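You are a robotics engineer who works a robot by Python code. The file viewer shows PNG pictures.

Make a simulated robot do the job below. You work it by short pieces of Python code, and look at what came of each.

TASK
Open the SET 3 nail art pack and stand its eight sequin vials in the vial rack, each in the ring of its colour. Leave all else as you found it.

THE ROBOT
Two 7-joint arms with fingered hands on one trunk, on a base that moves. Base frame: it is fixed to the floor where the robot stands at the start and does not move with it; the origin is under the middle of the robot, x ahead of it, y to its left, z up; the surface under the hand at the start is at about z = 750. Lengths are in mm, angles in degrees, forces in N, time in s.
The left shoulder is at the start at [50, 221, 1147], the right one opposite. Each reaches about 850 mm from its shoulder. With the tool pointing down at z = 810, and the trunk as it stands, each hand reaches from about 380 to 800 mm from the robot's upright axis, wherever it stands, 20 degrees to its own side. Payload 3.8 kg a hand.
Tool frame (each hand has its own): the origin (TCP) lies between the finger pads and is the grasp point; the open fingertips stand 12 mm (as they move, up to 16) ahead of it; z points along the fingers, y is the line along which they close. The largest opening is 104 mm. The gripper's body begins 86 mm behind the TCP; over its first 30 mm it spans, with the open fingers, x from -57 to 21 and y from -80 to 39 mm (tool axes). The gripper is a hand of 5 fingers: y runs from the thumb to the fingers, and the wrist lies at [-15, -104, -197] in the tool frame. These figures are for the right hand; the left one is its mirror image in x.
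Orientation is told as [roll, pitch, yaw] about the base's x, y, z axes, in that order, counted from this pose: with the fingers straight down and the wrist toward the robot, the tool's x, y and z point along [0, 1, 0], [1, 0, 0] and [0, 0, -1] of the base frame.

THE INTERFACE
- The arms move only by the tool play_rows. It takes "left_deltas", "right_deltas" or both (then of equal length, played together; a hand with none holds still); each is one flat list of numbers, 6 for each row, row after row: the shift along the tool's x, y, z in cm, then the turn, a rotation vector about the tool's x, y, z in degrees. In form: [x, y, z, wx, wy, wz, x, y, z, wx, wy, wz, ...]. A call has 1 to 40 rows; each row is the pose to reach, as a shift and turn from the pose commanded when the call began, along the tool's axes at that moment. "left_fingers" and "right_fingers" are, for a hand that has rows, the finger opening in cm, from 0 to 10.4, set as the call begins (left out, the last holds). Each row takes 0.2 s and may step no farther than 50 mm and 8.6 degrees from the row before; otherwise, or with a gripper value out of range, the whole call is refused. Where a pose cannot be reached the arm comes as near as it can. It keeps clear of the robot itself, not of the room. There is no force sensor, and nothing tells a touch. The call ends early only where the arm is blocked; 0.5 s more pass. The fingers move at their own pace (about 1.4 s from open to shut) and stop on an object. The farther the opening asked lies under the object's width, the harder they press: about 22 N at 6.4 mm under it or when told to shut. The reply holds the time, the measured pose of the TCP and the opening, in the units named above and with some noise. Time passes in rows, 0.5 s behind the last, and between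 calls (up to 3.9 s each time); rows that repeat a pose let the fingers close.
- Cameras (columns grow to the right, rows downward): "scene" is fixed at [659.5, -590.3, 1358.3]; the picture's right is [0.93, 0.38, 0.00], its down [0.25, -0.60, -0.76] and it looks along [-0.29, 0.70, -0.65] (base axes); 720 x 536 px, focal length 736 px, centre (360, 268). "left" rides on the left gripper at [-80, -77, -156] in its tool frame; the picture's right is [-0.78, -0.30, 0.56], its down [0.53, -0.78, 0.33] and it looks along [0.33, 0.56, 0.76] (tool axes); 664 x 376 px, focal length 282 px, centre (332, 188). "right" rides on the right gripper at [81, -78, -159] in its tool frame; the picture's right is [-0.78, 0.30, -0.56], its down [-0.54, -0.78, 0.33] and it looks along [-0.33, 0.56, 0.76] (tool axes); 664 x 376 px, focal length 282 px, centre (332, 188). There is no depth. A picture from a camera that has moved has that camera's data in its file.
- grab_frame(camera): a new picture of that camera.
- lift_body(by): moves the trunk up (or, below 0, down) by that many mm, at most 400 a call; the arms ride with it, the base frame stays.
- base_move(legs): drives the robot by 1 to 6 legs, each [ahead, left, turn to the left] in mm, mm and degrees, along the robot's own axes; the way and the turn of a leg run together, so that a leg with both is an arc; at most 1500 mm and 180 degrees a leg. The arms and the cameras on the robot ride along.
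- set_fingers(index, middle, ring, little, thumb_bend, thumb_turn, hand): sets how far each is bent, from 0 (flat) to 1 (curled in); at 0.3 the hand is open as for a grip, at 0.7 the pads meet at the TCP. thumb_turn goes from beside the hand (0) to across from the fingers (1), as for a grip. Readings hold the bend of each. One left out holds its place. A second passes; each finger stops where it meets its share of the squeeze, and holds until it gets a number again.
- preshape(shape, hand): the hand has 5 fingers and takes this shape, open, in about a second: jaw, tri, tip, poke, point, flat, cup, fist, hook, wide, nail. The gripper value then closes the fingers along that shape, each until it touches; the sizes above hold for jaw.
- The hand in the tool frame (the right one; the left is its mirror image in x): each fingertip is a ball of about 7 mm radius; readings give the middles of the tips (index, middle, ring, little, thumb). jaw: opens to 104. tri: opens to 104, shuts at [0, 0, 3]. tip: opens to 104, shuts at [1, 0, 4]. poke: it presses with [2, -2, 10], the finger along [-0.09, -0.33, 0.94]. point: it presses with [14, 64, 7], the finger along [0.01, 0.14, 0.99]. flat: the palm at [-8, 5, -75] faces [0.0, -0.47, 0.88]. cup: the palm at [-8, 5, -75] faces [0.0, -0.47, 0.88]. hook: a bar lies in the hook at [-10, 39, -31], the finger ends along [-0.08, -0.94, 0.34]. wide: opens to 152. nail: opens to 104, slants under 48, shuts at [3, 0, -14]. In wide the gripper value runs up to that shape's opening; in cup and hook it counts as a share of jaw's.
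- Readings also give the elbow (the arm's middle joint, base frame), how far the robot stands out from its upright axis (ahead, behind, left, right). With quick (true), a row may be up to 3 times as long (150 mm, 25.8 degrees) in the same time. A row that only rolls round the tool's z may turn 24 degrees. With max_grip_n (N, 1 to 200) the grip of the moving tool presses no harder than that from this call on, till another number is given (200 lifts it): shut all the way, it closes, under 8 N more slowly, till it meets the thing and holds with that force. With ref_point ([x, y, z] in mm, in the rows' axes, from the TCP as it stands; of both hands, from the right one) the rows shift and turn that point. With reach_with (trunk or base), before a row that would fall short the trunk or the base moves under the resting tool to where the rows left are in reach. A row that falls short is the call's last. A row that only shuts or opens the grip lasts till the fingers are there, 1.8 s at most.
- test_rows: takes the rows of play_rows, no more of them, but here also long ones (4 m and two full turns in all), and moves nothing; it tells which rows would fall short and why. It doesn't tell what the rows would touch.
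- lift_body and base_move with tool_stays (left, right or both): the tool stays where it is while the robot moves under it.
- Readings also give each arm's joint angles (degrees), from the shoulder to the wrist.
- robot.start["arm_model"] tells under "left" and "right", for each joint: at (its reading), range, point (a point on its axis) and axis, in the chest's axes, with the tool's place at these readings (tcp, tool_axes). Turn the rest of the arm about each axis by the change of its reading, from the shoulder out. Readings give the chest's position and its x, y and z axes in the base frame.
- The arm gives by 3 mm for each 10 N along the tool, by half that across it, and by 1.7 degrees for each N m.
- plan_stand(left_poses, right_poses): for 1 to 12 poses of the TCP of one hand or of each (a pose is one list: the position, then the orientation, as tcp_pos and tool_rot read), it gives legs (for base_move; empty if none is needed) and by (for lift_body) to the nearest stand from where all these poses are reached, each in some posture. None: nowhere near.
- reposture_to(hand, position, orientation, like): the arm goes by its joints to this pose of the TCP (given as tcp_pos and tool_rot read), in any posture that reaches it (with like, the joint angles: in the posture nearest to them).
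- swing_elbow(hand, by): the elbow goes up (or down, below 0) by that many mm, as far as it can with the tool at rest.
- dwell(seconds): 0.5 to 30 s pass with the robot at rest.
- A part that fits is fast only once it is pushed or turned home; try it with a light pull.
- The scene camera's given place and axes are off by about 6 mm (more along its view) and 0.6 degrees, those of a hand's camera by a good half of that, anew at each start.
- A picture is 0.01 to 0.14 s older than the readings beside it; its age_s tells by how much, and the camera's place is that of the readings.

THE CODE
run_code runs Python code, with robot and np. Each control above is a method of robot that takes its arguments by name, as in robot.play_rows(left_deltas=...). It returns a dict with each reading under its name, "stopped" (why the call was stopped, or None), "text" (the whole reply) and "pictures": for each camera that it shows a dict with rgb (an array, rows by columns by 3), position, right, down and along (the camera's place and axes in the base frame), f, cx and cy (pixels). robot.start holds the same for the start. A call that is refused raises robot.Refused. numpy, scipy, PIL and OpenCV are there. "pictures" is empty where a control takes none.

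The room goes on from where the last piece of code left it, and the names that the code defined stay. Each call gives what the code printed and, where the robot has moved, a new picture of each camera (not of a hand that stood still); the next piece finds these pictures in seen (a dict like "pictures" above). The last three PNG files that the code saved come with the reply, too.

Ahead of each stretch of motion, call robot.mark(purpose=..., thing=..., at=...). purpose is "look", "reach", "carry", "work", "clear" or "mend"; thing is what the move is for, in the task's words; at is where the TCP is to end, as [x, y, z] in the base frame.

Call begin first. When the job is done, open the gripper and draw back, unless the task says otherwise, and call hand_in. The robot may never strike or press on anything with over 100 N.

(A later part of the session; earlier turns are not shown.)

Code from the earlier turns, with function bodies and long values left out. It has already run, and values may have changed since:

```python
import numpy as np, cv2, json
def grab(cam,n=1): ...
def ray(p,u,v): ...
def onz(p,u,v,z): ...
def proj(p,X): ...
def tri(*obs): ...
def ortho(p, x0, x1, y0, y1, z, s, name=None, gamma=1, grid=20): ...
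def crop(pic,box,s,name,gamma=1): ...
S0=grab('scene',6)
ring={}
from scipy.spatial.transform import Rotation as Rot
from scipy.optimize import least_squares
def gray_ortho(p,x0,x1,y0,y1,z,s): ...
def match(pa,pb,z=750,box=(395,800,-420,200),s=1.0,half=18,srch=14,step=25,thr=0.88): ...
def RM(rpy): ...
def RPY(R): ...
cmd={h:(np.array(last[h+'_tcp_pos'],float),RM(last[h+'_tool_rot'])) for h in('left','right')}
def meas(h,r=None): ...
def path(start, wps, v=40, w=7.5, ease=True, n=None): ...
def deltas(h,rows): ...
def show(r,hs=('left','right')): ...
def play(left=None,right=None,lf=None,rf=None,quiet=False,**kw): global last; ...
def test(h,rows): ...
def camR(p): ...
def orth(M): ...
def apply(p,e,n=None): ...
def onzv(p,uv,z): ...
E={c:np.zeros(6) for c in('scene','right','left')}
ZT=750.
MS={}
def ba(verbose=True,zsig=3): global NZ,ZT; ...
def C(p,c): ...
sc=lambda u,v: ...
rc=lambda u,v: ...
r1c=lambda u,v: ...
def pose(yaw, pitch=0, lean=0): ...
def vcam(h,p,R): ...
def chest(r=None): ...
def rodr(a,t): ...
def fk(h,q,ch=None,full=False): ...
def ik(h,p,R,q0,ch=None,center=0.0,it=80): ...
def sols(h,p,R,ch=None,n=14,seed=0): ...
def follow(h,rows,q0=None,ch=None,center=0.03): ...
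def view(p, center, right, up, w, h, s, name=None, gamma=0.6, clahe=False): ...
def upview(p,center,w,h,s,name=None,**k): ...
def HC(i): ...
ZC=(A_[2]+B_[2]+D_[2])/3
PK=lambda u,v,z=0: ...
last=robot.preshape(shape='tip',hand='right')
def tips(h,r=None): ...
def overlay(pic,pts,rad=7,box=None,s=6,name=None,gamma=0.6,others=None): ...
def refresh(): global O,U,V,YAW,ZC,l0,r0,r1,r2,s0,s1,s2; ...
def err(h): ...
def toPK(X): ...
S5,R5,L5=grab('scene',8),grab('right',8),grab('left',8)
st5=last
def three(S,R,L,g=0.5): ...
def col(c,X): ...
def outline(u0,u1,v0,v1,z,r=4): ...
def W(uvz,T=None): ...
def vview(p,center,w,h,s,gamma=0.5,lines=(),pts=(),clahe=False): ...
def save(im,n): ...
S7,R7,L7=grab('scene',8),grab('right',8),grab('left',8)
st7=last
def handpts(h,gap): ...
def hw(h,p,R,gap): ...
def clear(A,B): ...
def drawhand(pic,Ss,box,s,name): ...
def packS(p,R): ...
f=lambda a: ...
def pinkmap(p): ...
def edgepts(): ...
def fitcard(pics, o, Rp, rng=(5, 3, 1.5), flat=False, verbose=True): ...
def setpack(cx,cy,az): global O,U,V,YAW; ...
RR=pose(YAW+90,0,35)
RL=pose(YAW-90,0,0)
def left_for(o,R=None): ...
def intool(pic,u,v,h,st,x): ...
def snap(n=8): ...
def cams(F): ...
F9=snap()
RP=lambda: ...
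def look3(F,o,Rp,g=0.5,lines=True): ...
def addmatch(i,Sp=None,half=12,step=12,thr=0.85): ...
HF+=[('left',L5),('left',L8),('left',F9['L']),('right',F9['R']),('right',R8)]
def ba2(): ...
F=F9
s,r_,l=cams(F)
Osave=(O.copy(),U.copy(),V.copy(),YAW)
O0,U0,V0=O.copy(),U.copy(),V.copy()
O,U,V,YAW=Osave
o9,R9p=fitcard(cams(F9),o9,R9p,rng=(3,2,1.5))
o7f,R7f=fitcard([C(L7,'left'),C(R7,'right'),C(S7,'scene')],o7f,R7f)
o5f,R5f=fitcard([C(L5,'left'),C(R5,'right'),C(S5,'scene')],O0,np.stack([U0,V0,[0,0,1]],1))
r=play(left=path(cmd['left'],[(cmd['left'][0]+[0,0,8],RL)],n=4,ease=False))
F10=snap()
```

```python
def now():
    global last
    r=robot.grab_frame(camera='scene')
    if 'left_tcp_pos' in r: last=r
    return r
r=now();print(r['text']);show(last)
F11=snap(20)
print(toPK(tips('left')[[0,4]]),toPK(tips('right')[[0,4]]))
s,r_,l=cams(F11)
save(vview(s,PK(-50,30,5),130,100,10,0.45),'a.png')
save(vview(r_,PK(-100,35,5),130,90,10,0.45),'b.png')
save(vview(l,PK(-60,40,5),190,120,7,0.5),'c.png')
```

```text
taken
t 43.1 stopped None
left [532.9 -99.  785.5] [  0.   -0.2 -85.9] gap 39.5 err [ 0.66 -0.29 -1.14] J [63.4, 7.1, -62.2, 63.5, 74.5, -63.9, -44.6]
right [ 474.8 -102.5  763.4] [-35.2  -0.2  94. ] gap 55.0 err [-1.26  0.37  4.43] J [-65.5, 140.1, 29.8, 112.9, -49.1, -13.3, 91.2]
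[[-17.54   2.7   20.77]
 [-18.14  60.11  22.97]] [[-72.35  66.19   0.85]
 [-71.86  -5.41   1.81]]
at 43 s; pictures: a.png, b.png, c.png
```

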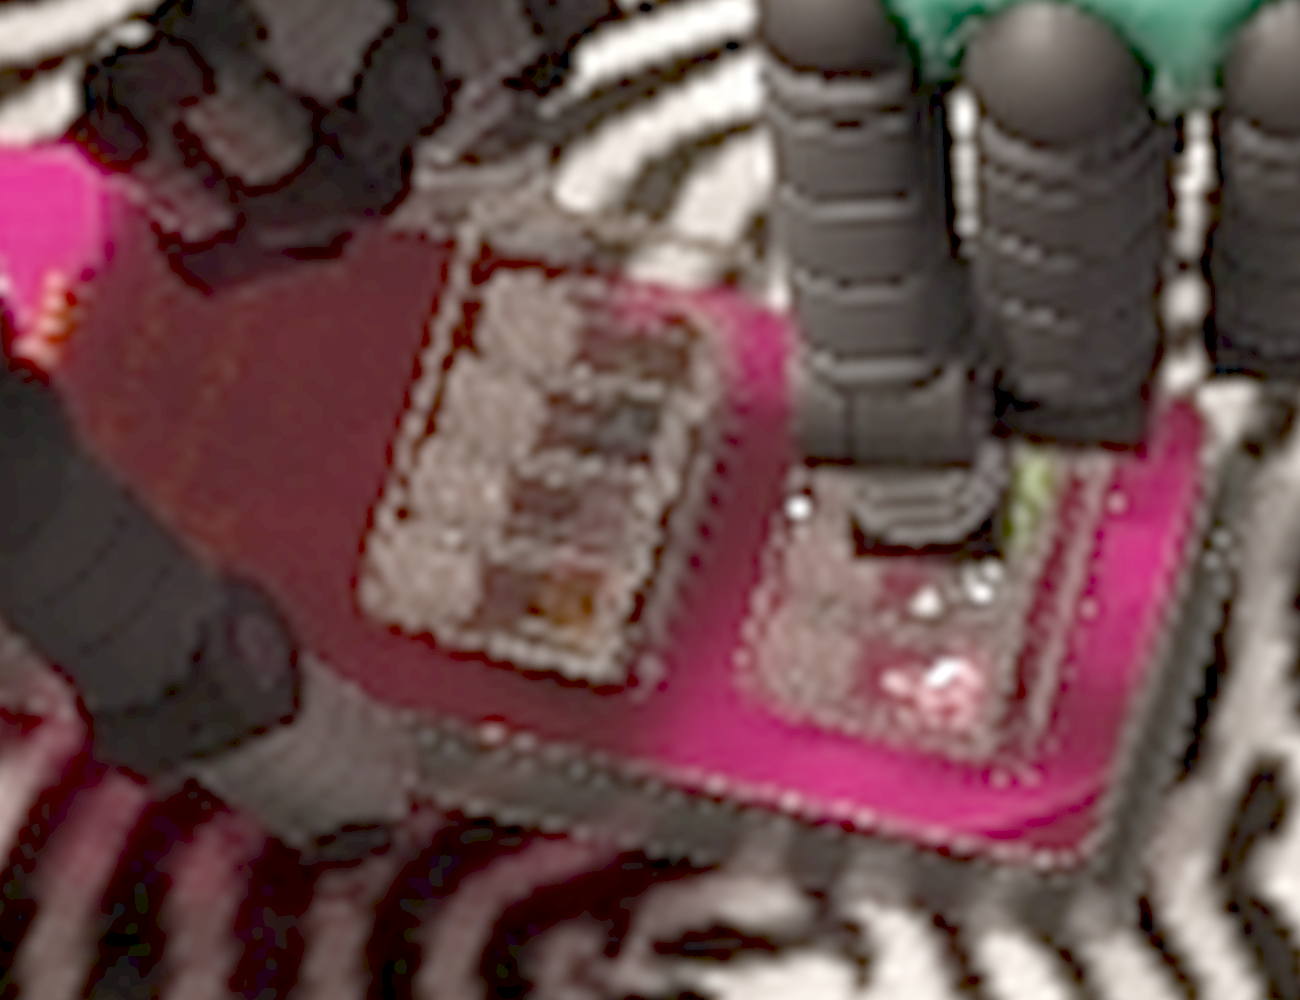

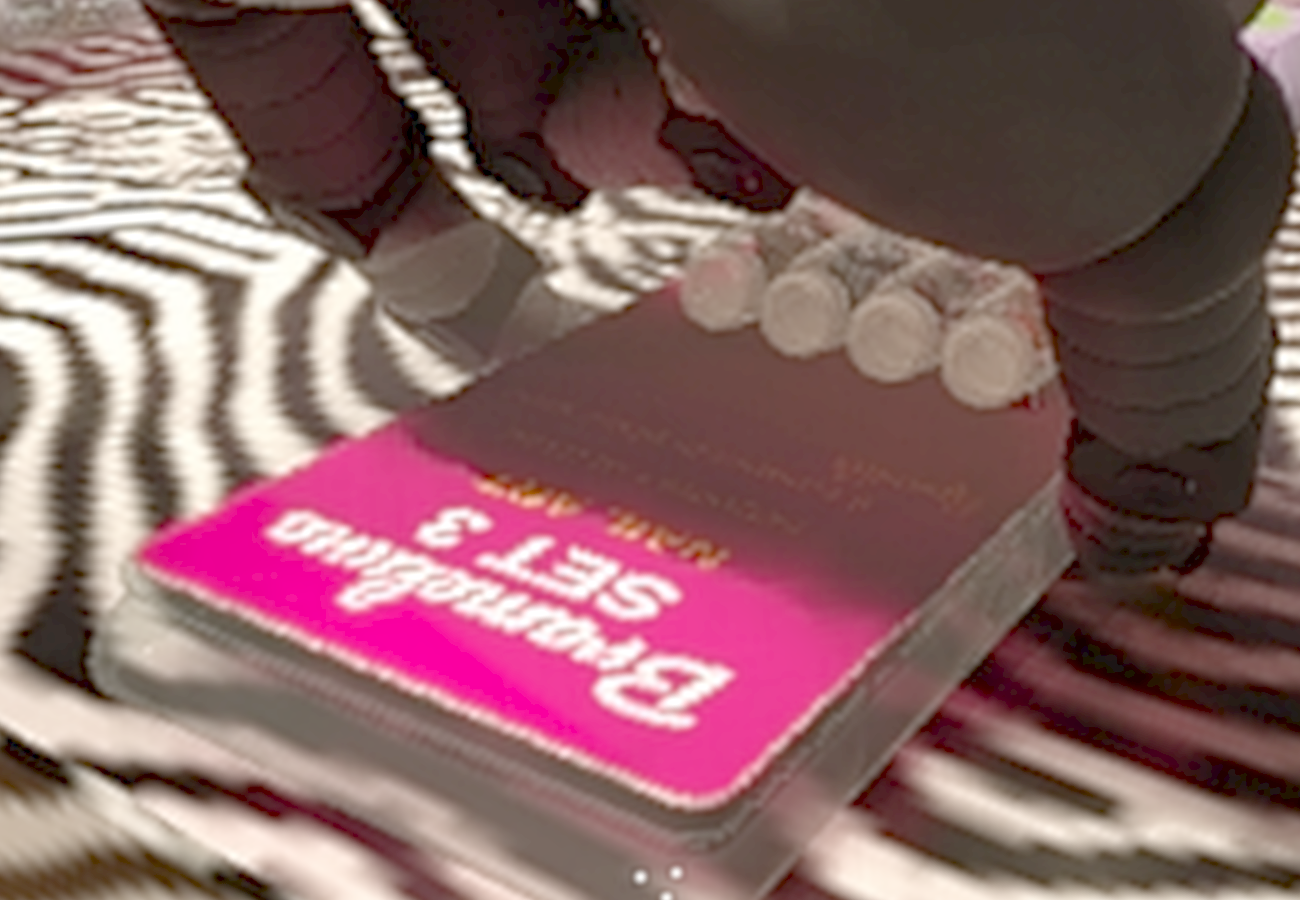

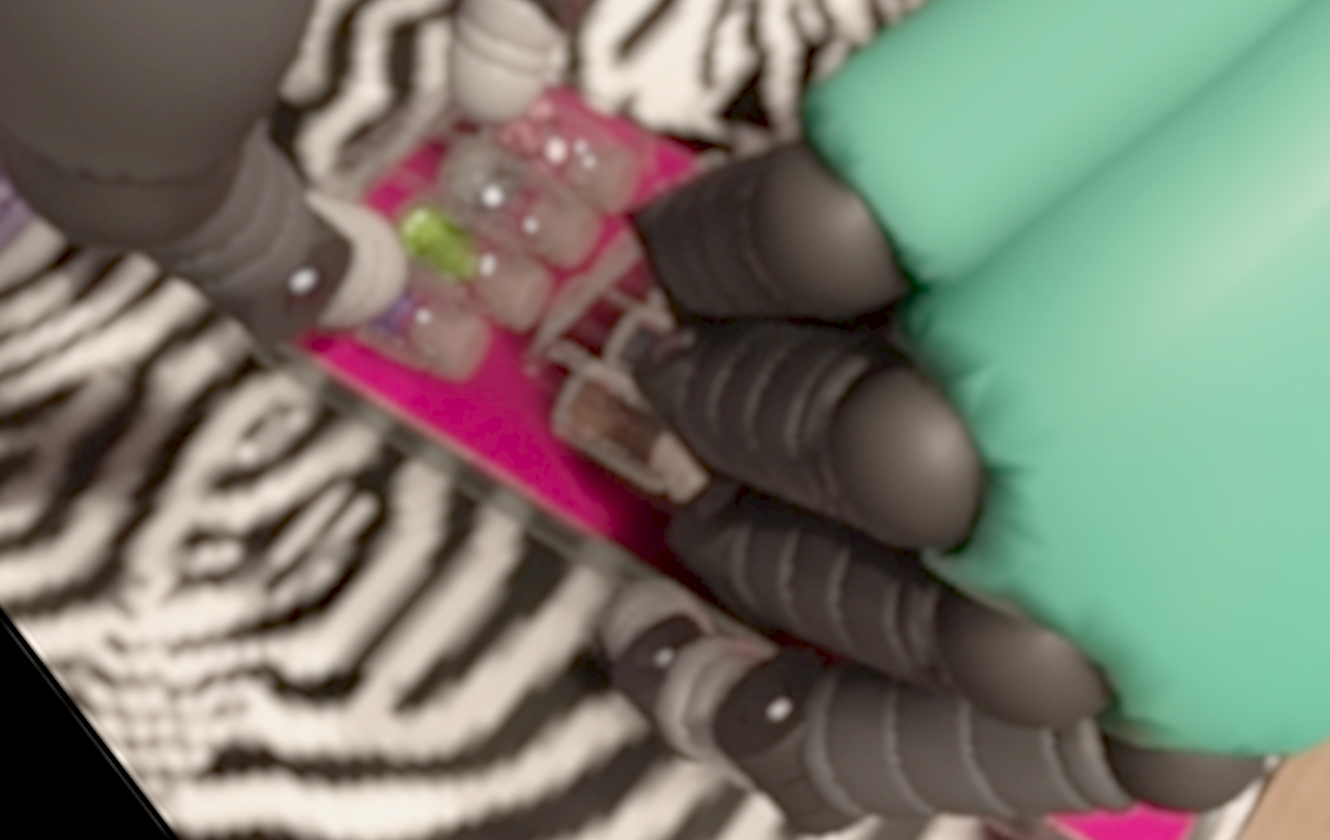

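```python
last=robot.dwell(seconds=0.5);show(last)
print(toPK(tips('left')[[0,4]]),toPK(tips('right')[[0,4]]))
F11=snap(40);s,r_,l=cams(F11)
save(vview(s,PK(-75,30,5),180,110,8,0.5,clahe=True),'a.png')
save(vview(r_,PK(-110,45,8),130,90,10,0.5,clahe=True),'b.png')
save(vview(l,PK(-30,35,8),100,90,11,0.5,clahe=True),'c.png')
```

```text
t 43.8 stopped None
left [534.2 -97.9 792.1] [  0.2  -0.5 -85.7] gap 27.5 err [1.96 0.81 5.46] J [63.7, 7.2, -61.8, 63.8, 74.7, -64.1, -44.3]
right [ 473.9 -101.8  762.3] [-35.1   0.   93.7] gap 53.9 err [-2.16  1.07  3.33] J [-65.6, 140.3, 29.6, 112.7, -48.9, -13.5, 91.2]
[[-16.25  19.41  30.98]
 [-16.92  53.89  29.28]] [[-73.41  66.63  -0.52]
 [-74.85  -5.67  -0.41]]
at 44 s; pictures: scene, a.png, b.png, c.png
```

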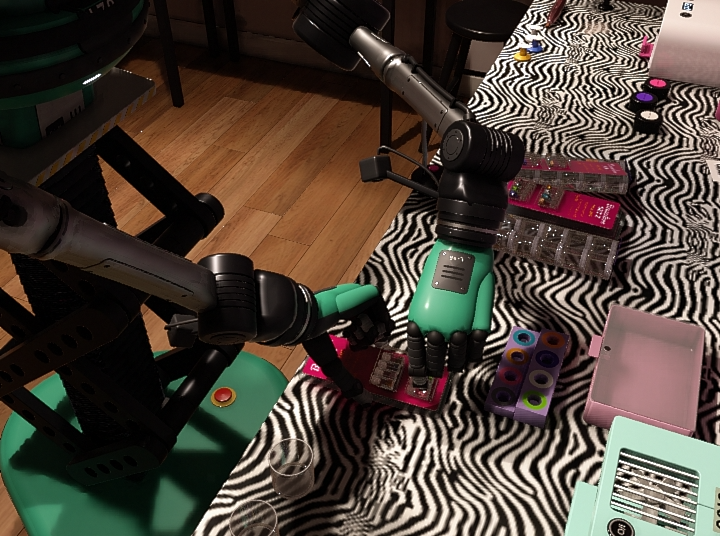

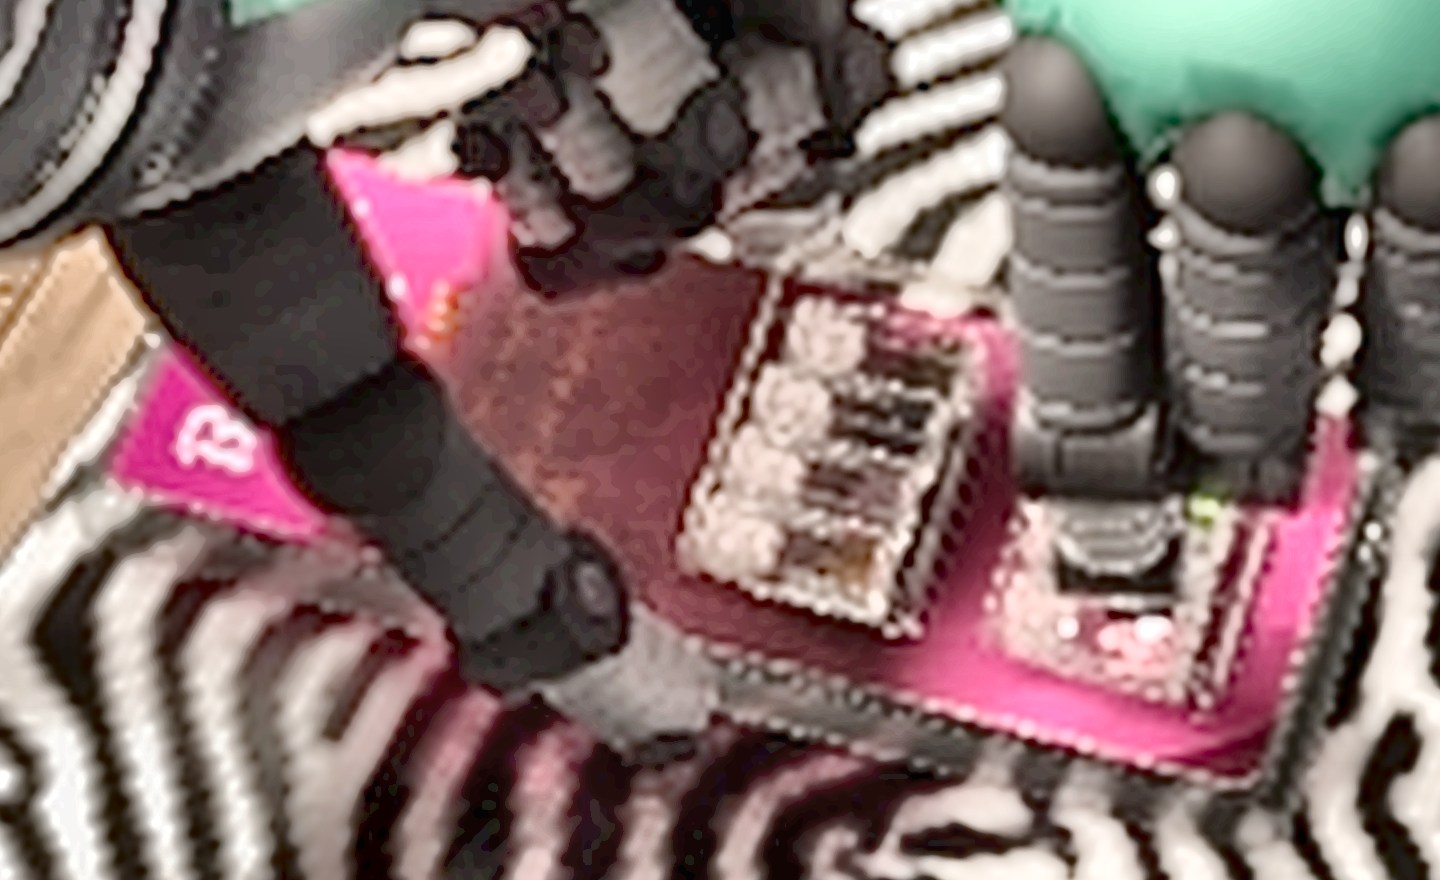

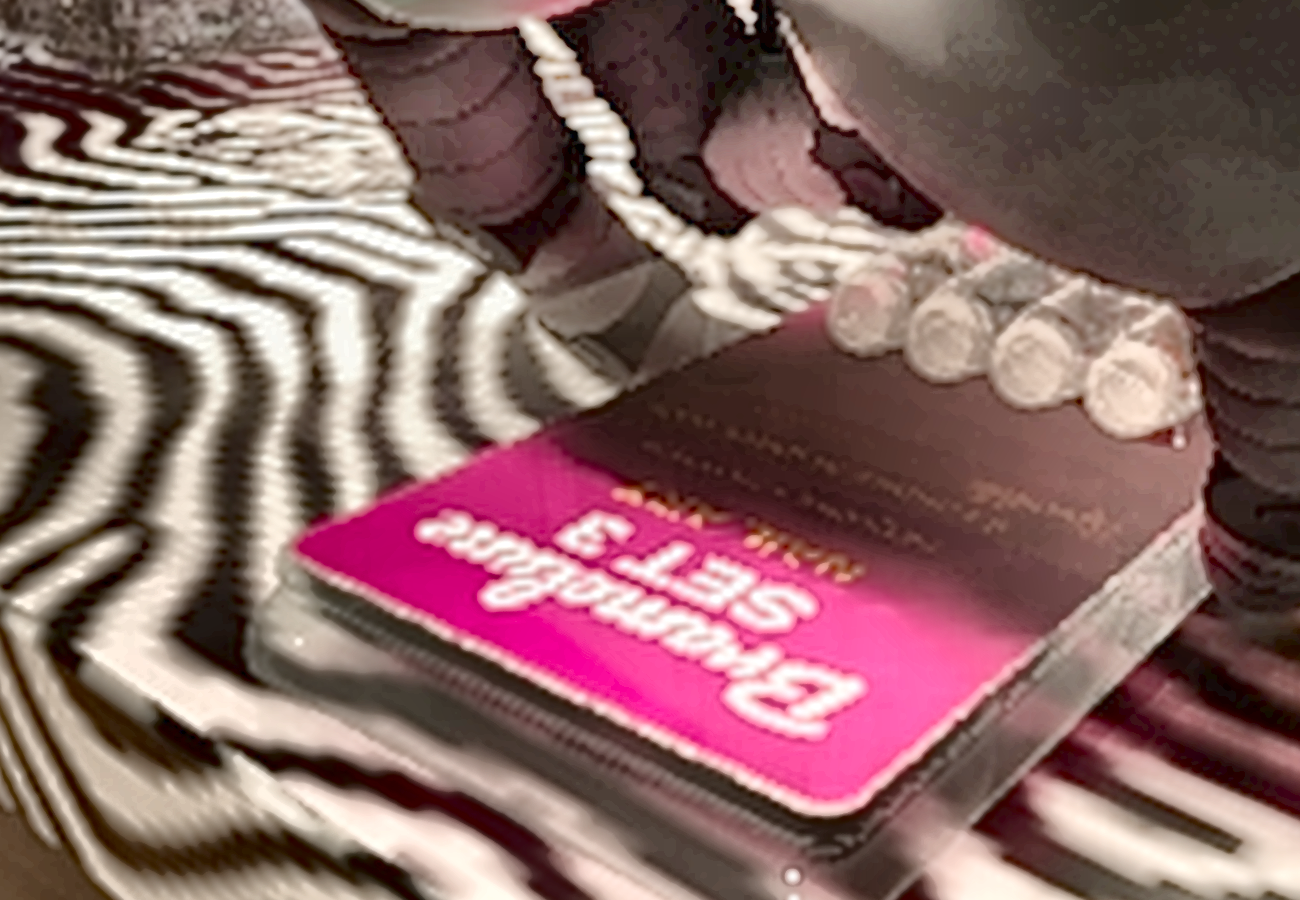

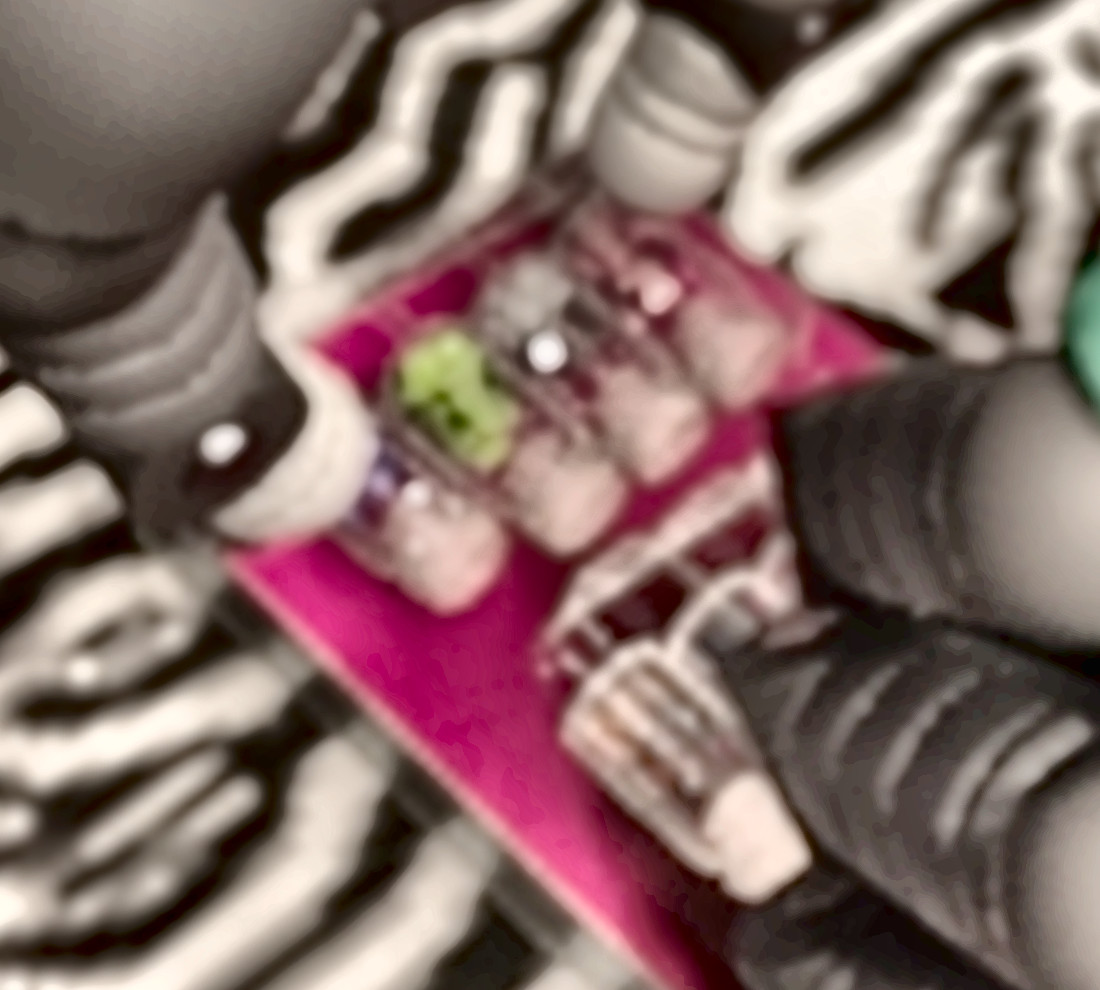

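```python
o11,R11=fitcard(cams(F11),PK(0,-2,0),RP()@Rot.from_euler('y',2,degrees=True).as_matrix(),rng=(6,4,3,2,1.5))
print('corner',toPK(o11),'rot',np.degrees(Rot.from_matrix(RP().T@R11).as_rotvec()))
print((tips('left')[[0,4]]-o11)@R11,(tips('right')[[0,4]]-o11)@R11)
def circ(c,r,ax,Rp,o):
    t=np.linspace(0,2*np.pi,24,endpoint=False)[:,None];e=np.eye(3);a,b=[e[i] for i in range(3) if i!=ax]
    return o+(np.array(c)+r*(np.cos(t)*a+np.sin(t)*b))@Rp.T
def lines(o,Rp,du=0):
    L=[o+outline(-148,0,0,60,0)@Rp.T,o+outline(-152.5,4.5,-1.6,61.6,-10.6)@Rp.T]
    for v in(12.9,24.3,35.7,47.1): L+=[circ([-73.5+du,v,5.2],4.4,0,Rp,o),circ([-35+du,v,5.2],4.4,0,Rp,o)]
    return L
s,r_,l=cams(F11);LL=lines(o11,R11)
save(vview(s,PK(-75,30,5),180,110,8,0.5,LL),'a.png')
save(vview(r_,PK(-110,35,5),130,90,10,0.5,LL),'b.png')
save(vview(l,PK(-45,35,5),130,100,10,0.5,LL),'c.png')
```

```text
edges 128 median 0.46
corner [ 1.37 -0.67 -1.71] rot [ 1.93  2.82 -0.83]
[[-19.48  20.88  31.09]
 [-20.55  55.27  28.19]] [[-75.67  66.14  -4.75]
 [-76.12  -6.12  -2.25]]
at 44 s; pictures: a.png, b.png, c.png
```

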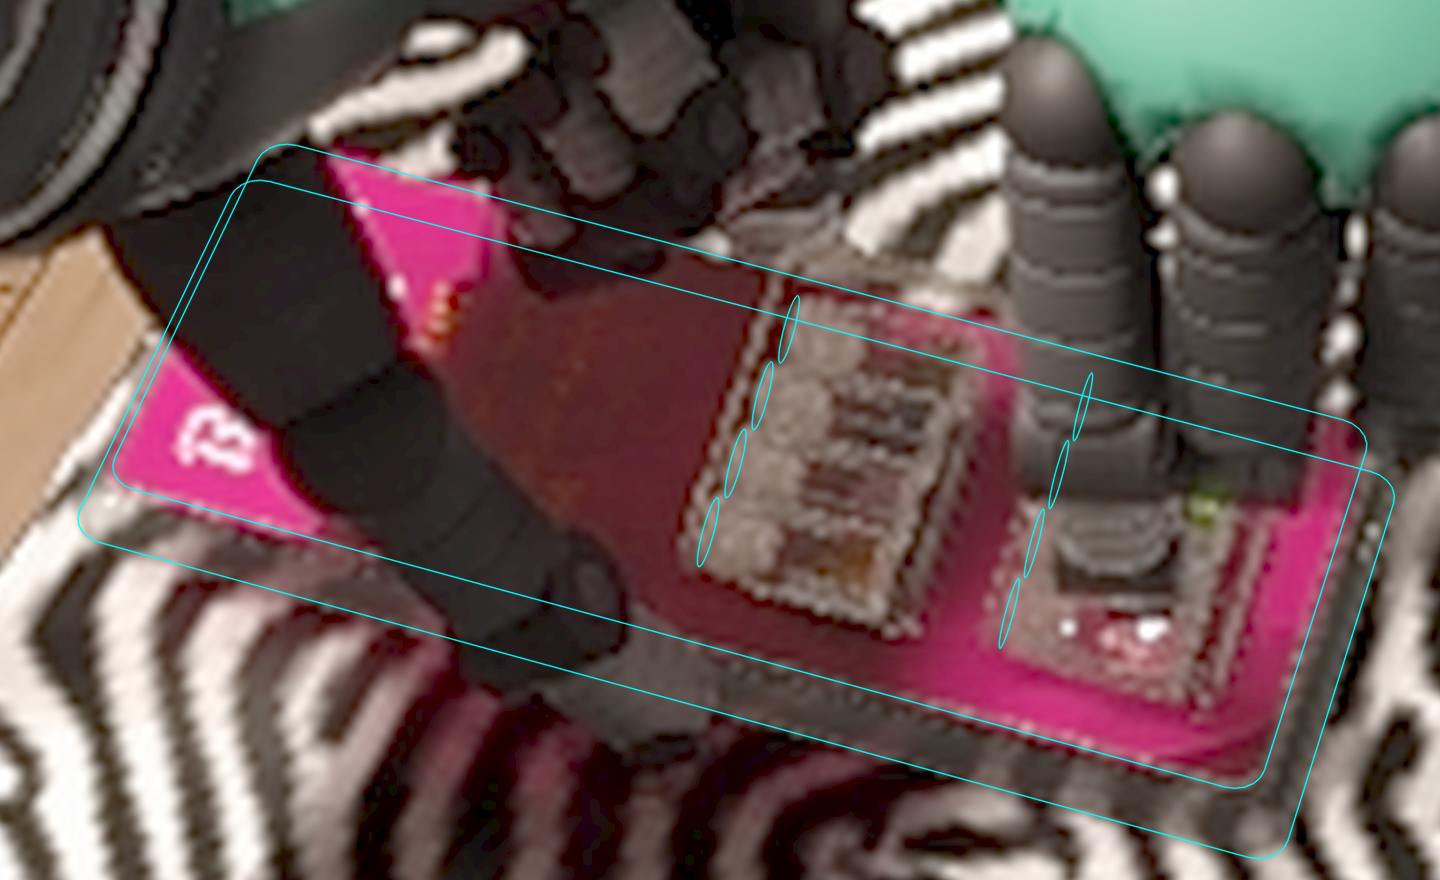

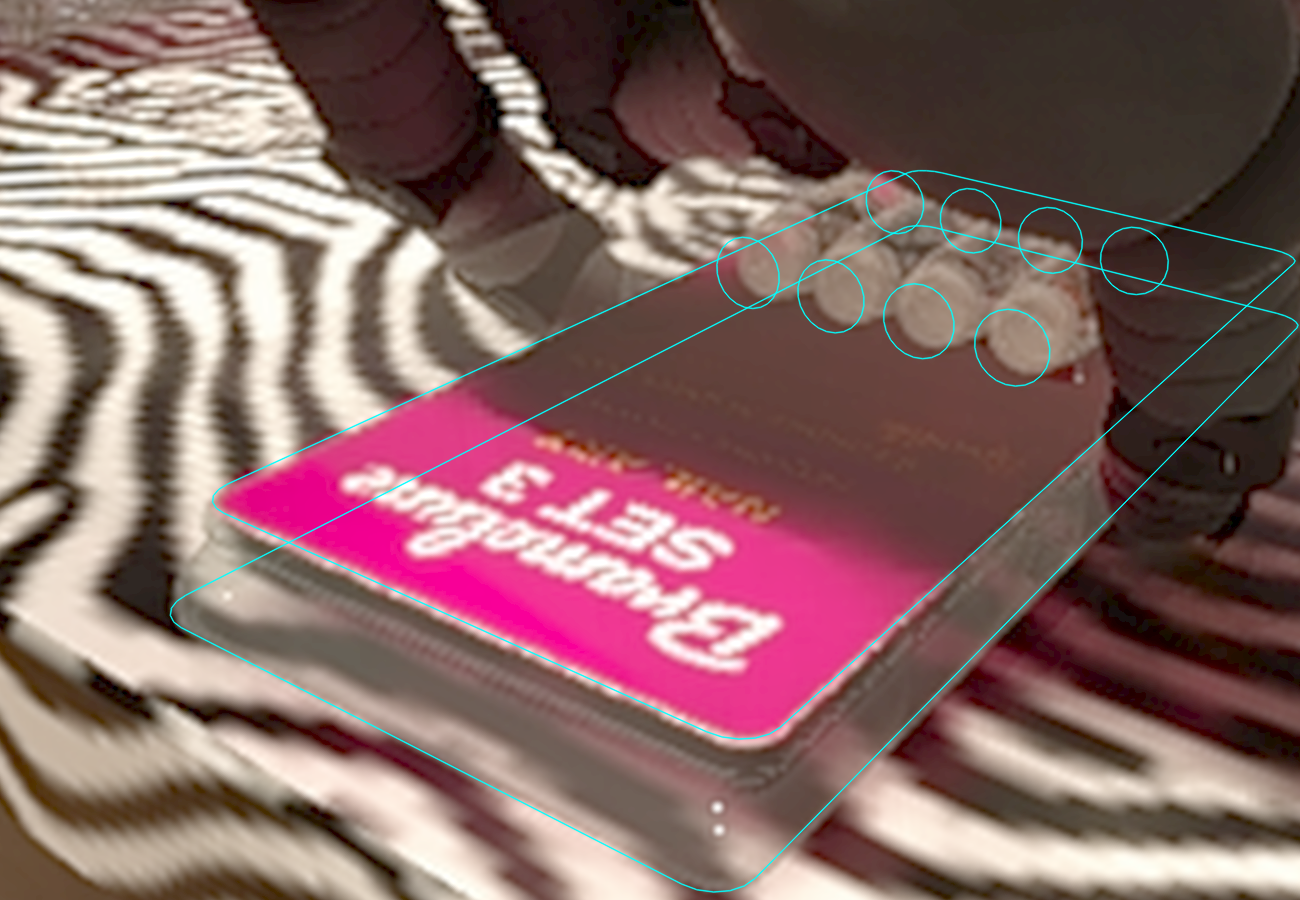

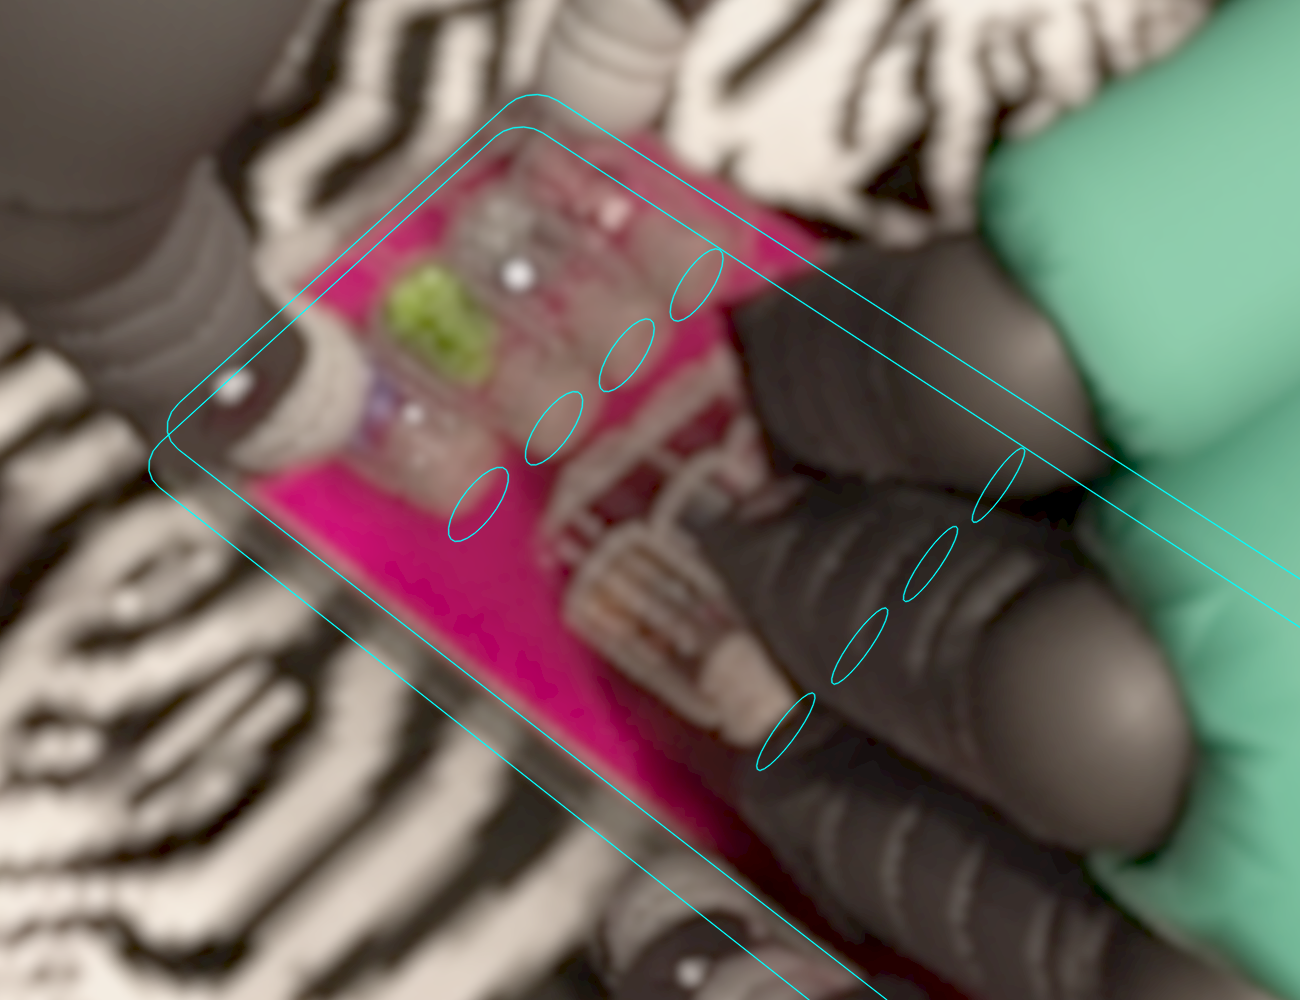

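```python
robot.mark(purpose='work',thing='SET 3 nail art pack',at=[float(x) for x in cmd['left'][0]+[0,0,8]])
r=play(left=path(cmd['left'],[(cmd['left'][0]+[0,0,8]-2*V,RL)],n=3,ease=False),lf=20,max_grip_n=4);show(r,['right'])
print(toPK(tips('left')[[0,4]]),toPK(tips('right')[[0,4]]))
F12=snap(20);s,r_,l=cams(F12)
def v3(F,g=0.5,LL=(),cl=False):
    s,r_,l=cams(F)
    save(vview(s,PK(-75,30,10),180,120,7.5,g,LL,clahe=cl),'a.png')
    save(vview(r_,PK(-110,35,10),130,100,9,g,LL,clahe=cl),'b.png')
    save(vview(l,PK(-45,35,10),130,110,9,g,LL,clahe=cl),'c.png')
v3(F12)
```

```text
t 45.4 stopped None
left [533.4 -99.8 794.6] [  0.    0.1 -85.9] gap 31.2 err [ 1.02  0.91 -0.04] J [64.1, 7.2, -62.0, 64.3, 74.4, -64.8, -43.5]
t 45.4 stopped None
right [ 473.9 -102.1  762.2] [-35.1  -0.1  93.7] gap 53.6 err [-2.16  0.77  3.23] J [-65.6, 140.2, 29.7, 112.8, -49.0, -13.4, 91.2]
[[-17.51  11.29  31.54]
 [-16.29  52.79  31.51]] [[-73.43  66.33  -0.56]
 [-74.87  -5.96  -0.57]]
at 50 s; pictures: scene, left, a.png, b.png, c.png
```

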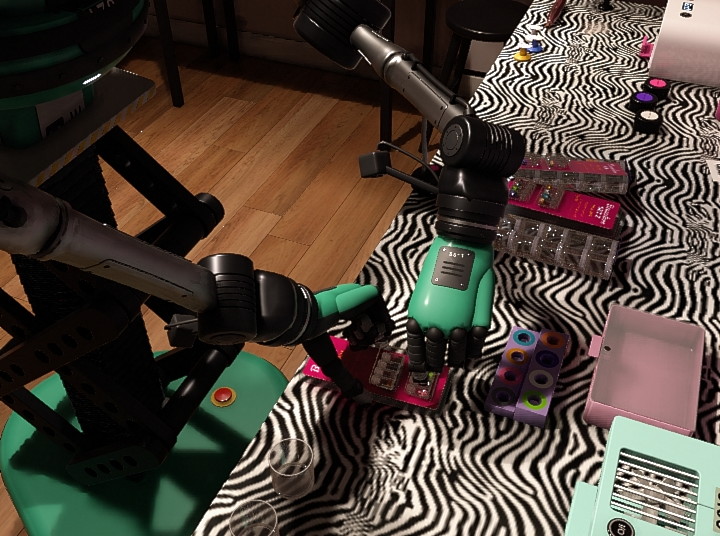

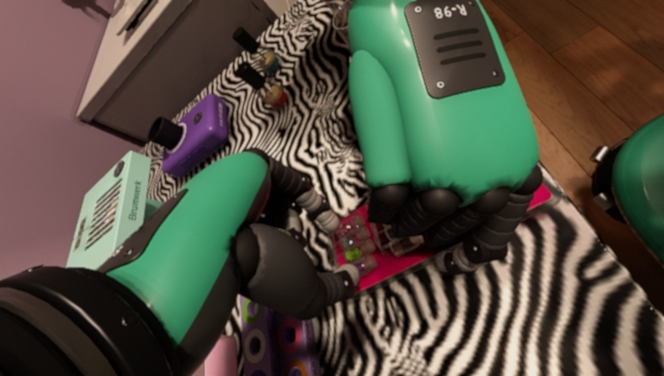

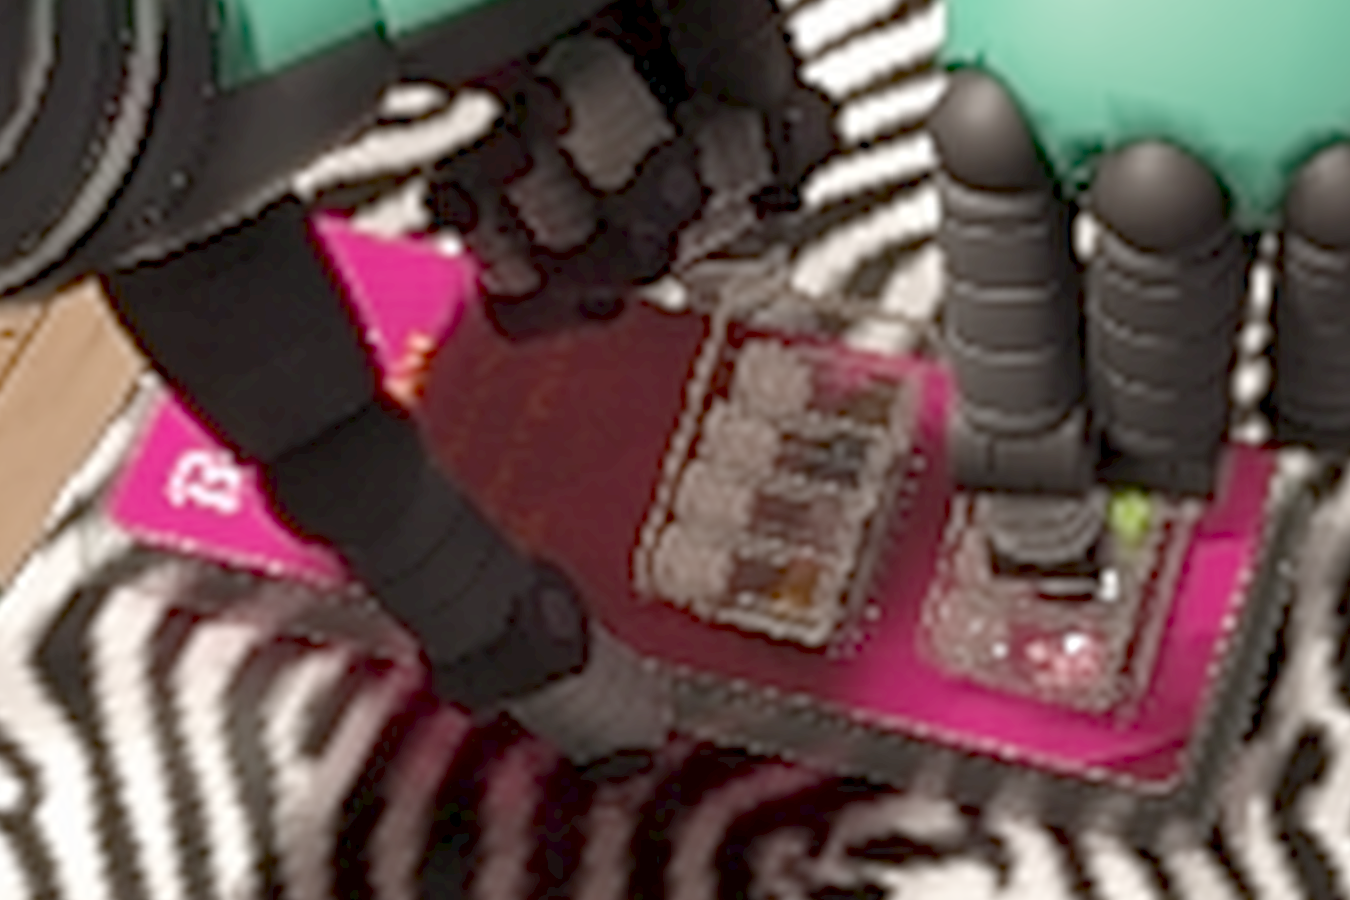

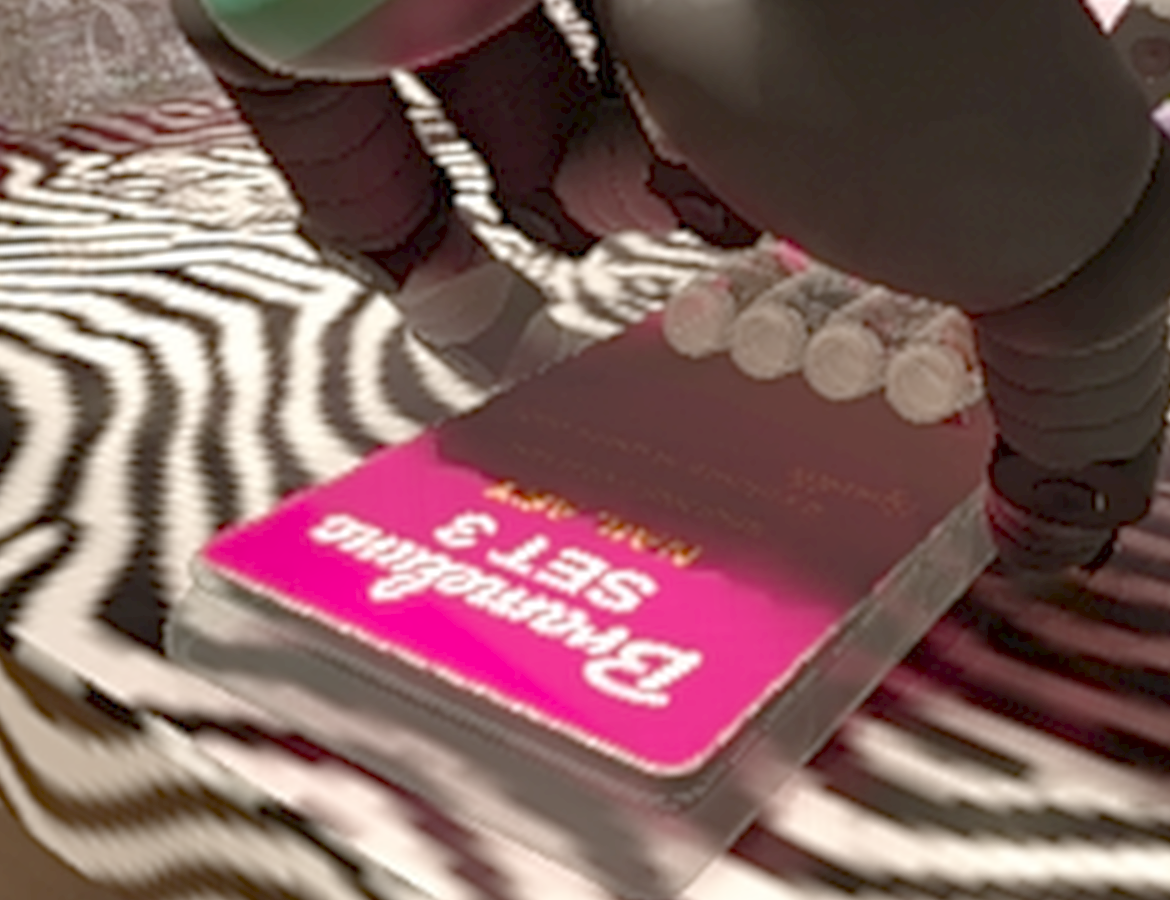

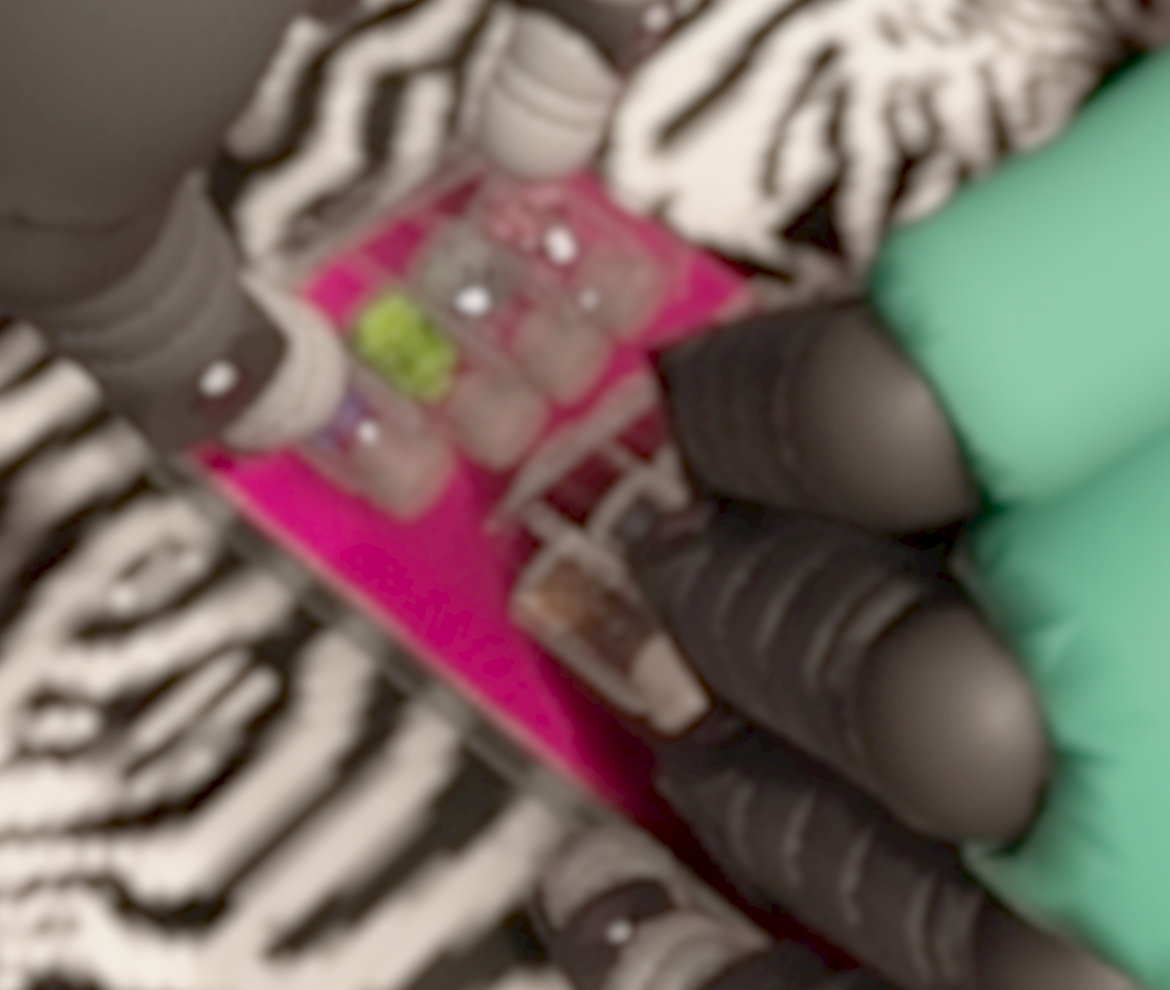

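```python
o12,R12=fitcard(cams(F12),o11,R11,rng=(3,2,1.5))
az=np.degrees(np.arctan2(R12[1,0],R12[0,0]));c=o12+R12@[-74,30,0];print(az,c)
setpack(c[0],c[1],az);RR=pose(YAW+90,0,35)
eR=np.array([-1.5,0.7,1.6])
def hookR(th,gap,u=-132,rad=57,R=None):
    t=np.radians(th);tip=PK(u,rad*np.cos(t)+8.5*np.sin(t),rad*np.sin(t)-8.5*np.cos(t))
    R=RR if R is None else R
    return tip-R@np.array([0,gap/2+7.6,3.5])-eR
c0=cmd['right'][0]
rr=[cmd['right']]*2+path(cmd['right'],[(c0-12*U+[0,0,9],RR),(hookR(20,85)+12*V+[0,0,1],RR)],v=20)
chk=rr+path(rr[-1],[(hookR(t,85),RR) for t in(20,40,60)]+[(hookR(t,10),RR) for t in(90,120,150,170)],v=20)
test('right',chk)
robot.mark(purpose='reach',thing='lid of the SET 3 nail art pack',at=[float(x) for x in rr[-1][0]])
r=play(right=rr,rf=85);show(r,['left'])
print(toPK(tips('left')[[0,4]]),toPK(tips('right')[[0,4]]))
F13=snap(20);v3(F13)
```

```text
edges 139 median 0.49
3.28690391949645 [ 477.86 -103.7   763.03]
every row is in reach
right fingertips at the last pose, as now bent (base frame): [[424.0, -171.0, 778.0], [398.0, -208.0, 834.0], [407.0, -210.0, 849.0], [413.0, -210.0, 860.0], [428.0, -243.0, 779.0]]
t 54.6 stopped None
right [ 419.4 -119.3  775.7] [-35.   -0.2  93.5] gap 84.1 err [-0.72  0.16  2.1 ] J [-57.6, 137.6, 19.5, 125.0, -46.7, -20.5, 86.9]
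t 54.6 stopped None
left [ 532.3 -100.2  794.1] [  0.    0.  -85.9] gap 17.9 err [-0.08  0.51 -0.54] J [63.9, 6.8, -62.0, 63.5, 74.5, -64.5, -44.0]
[[-19.8   13.17  31.27]
 [-19.78  46.87  31.57]] [[-131.08   68.2    11.97]
 [-131.23  -32.6    13.08]]
at 55 s; pictures: scene, right, left, a.png, b.png, c.png
```

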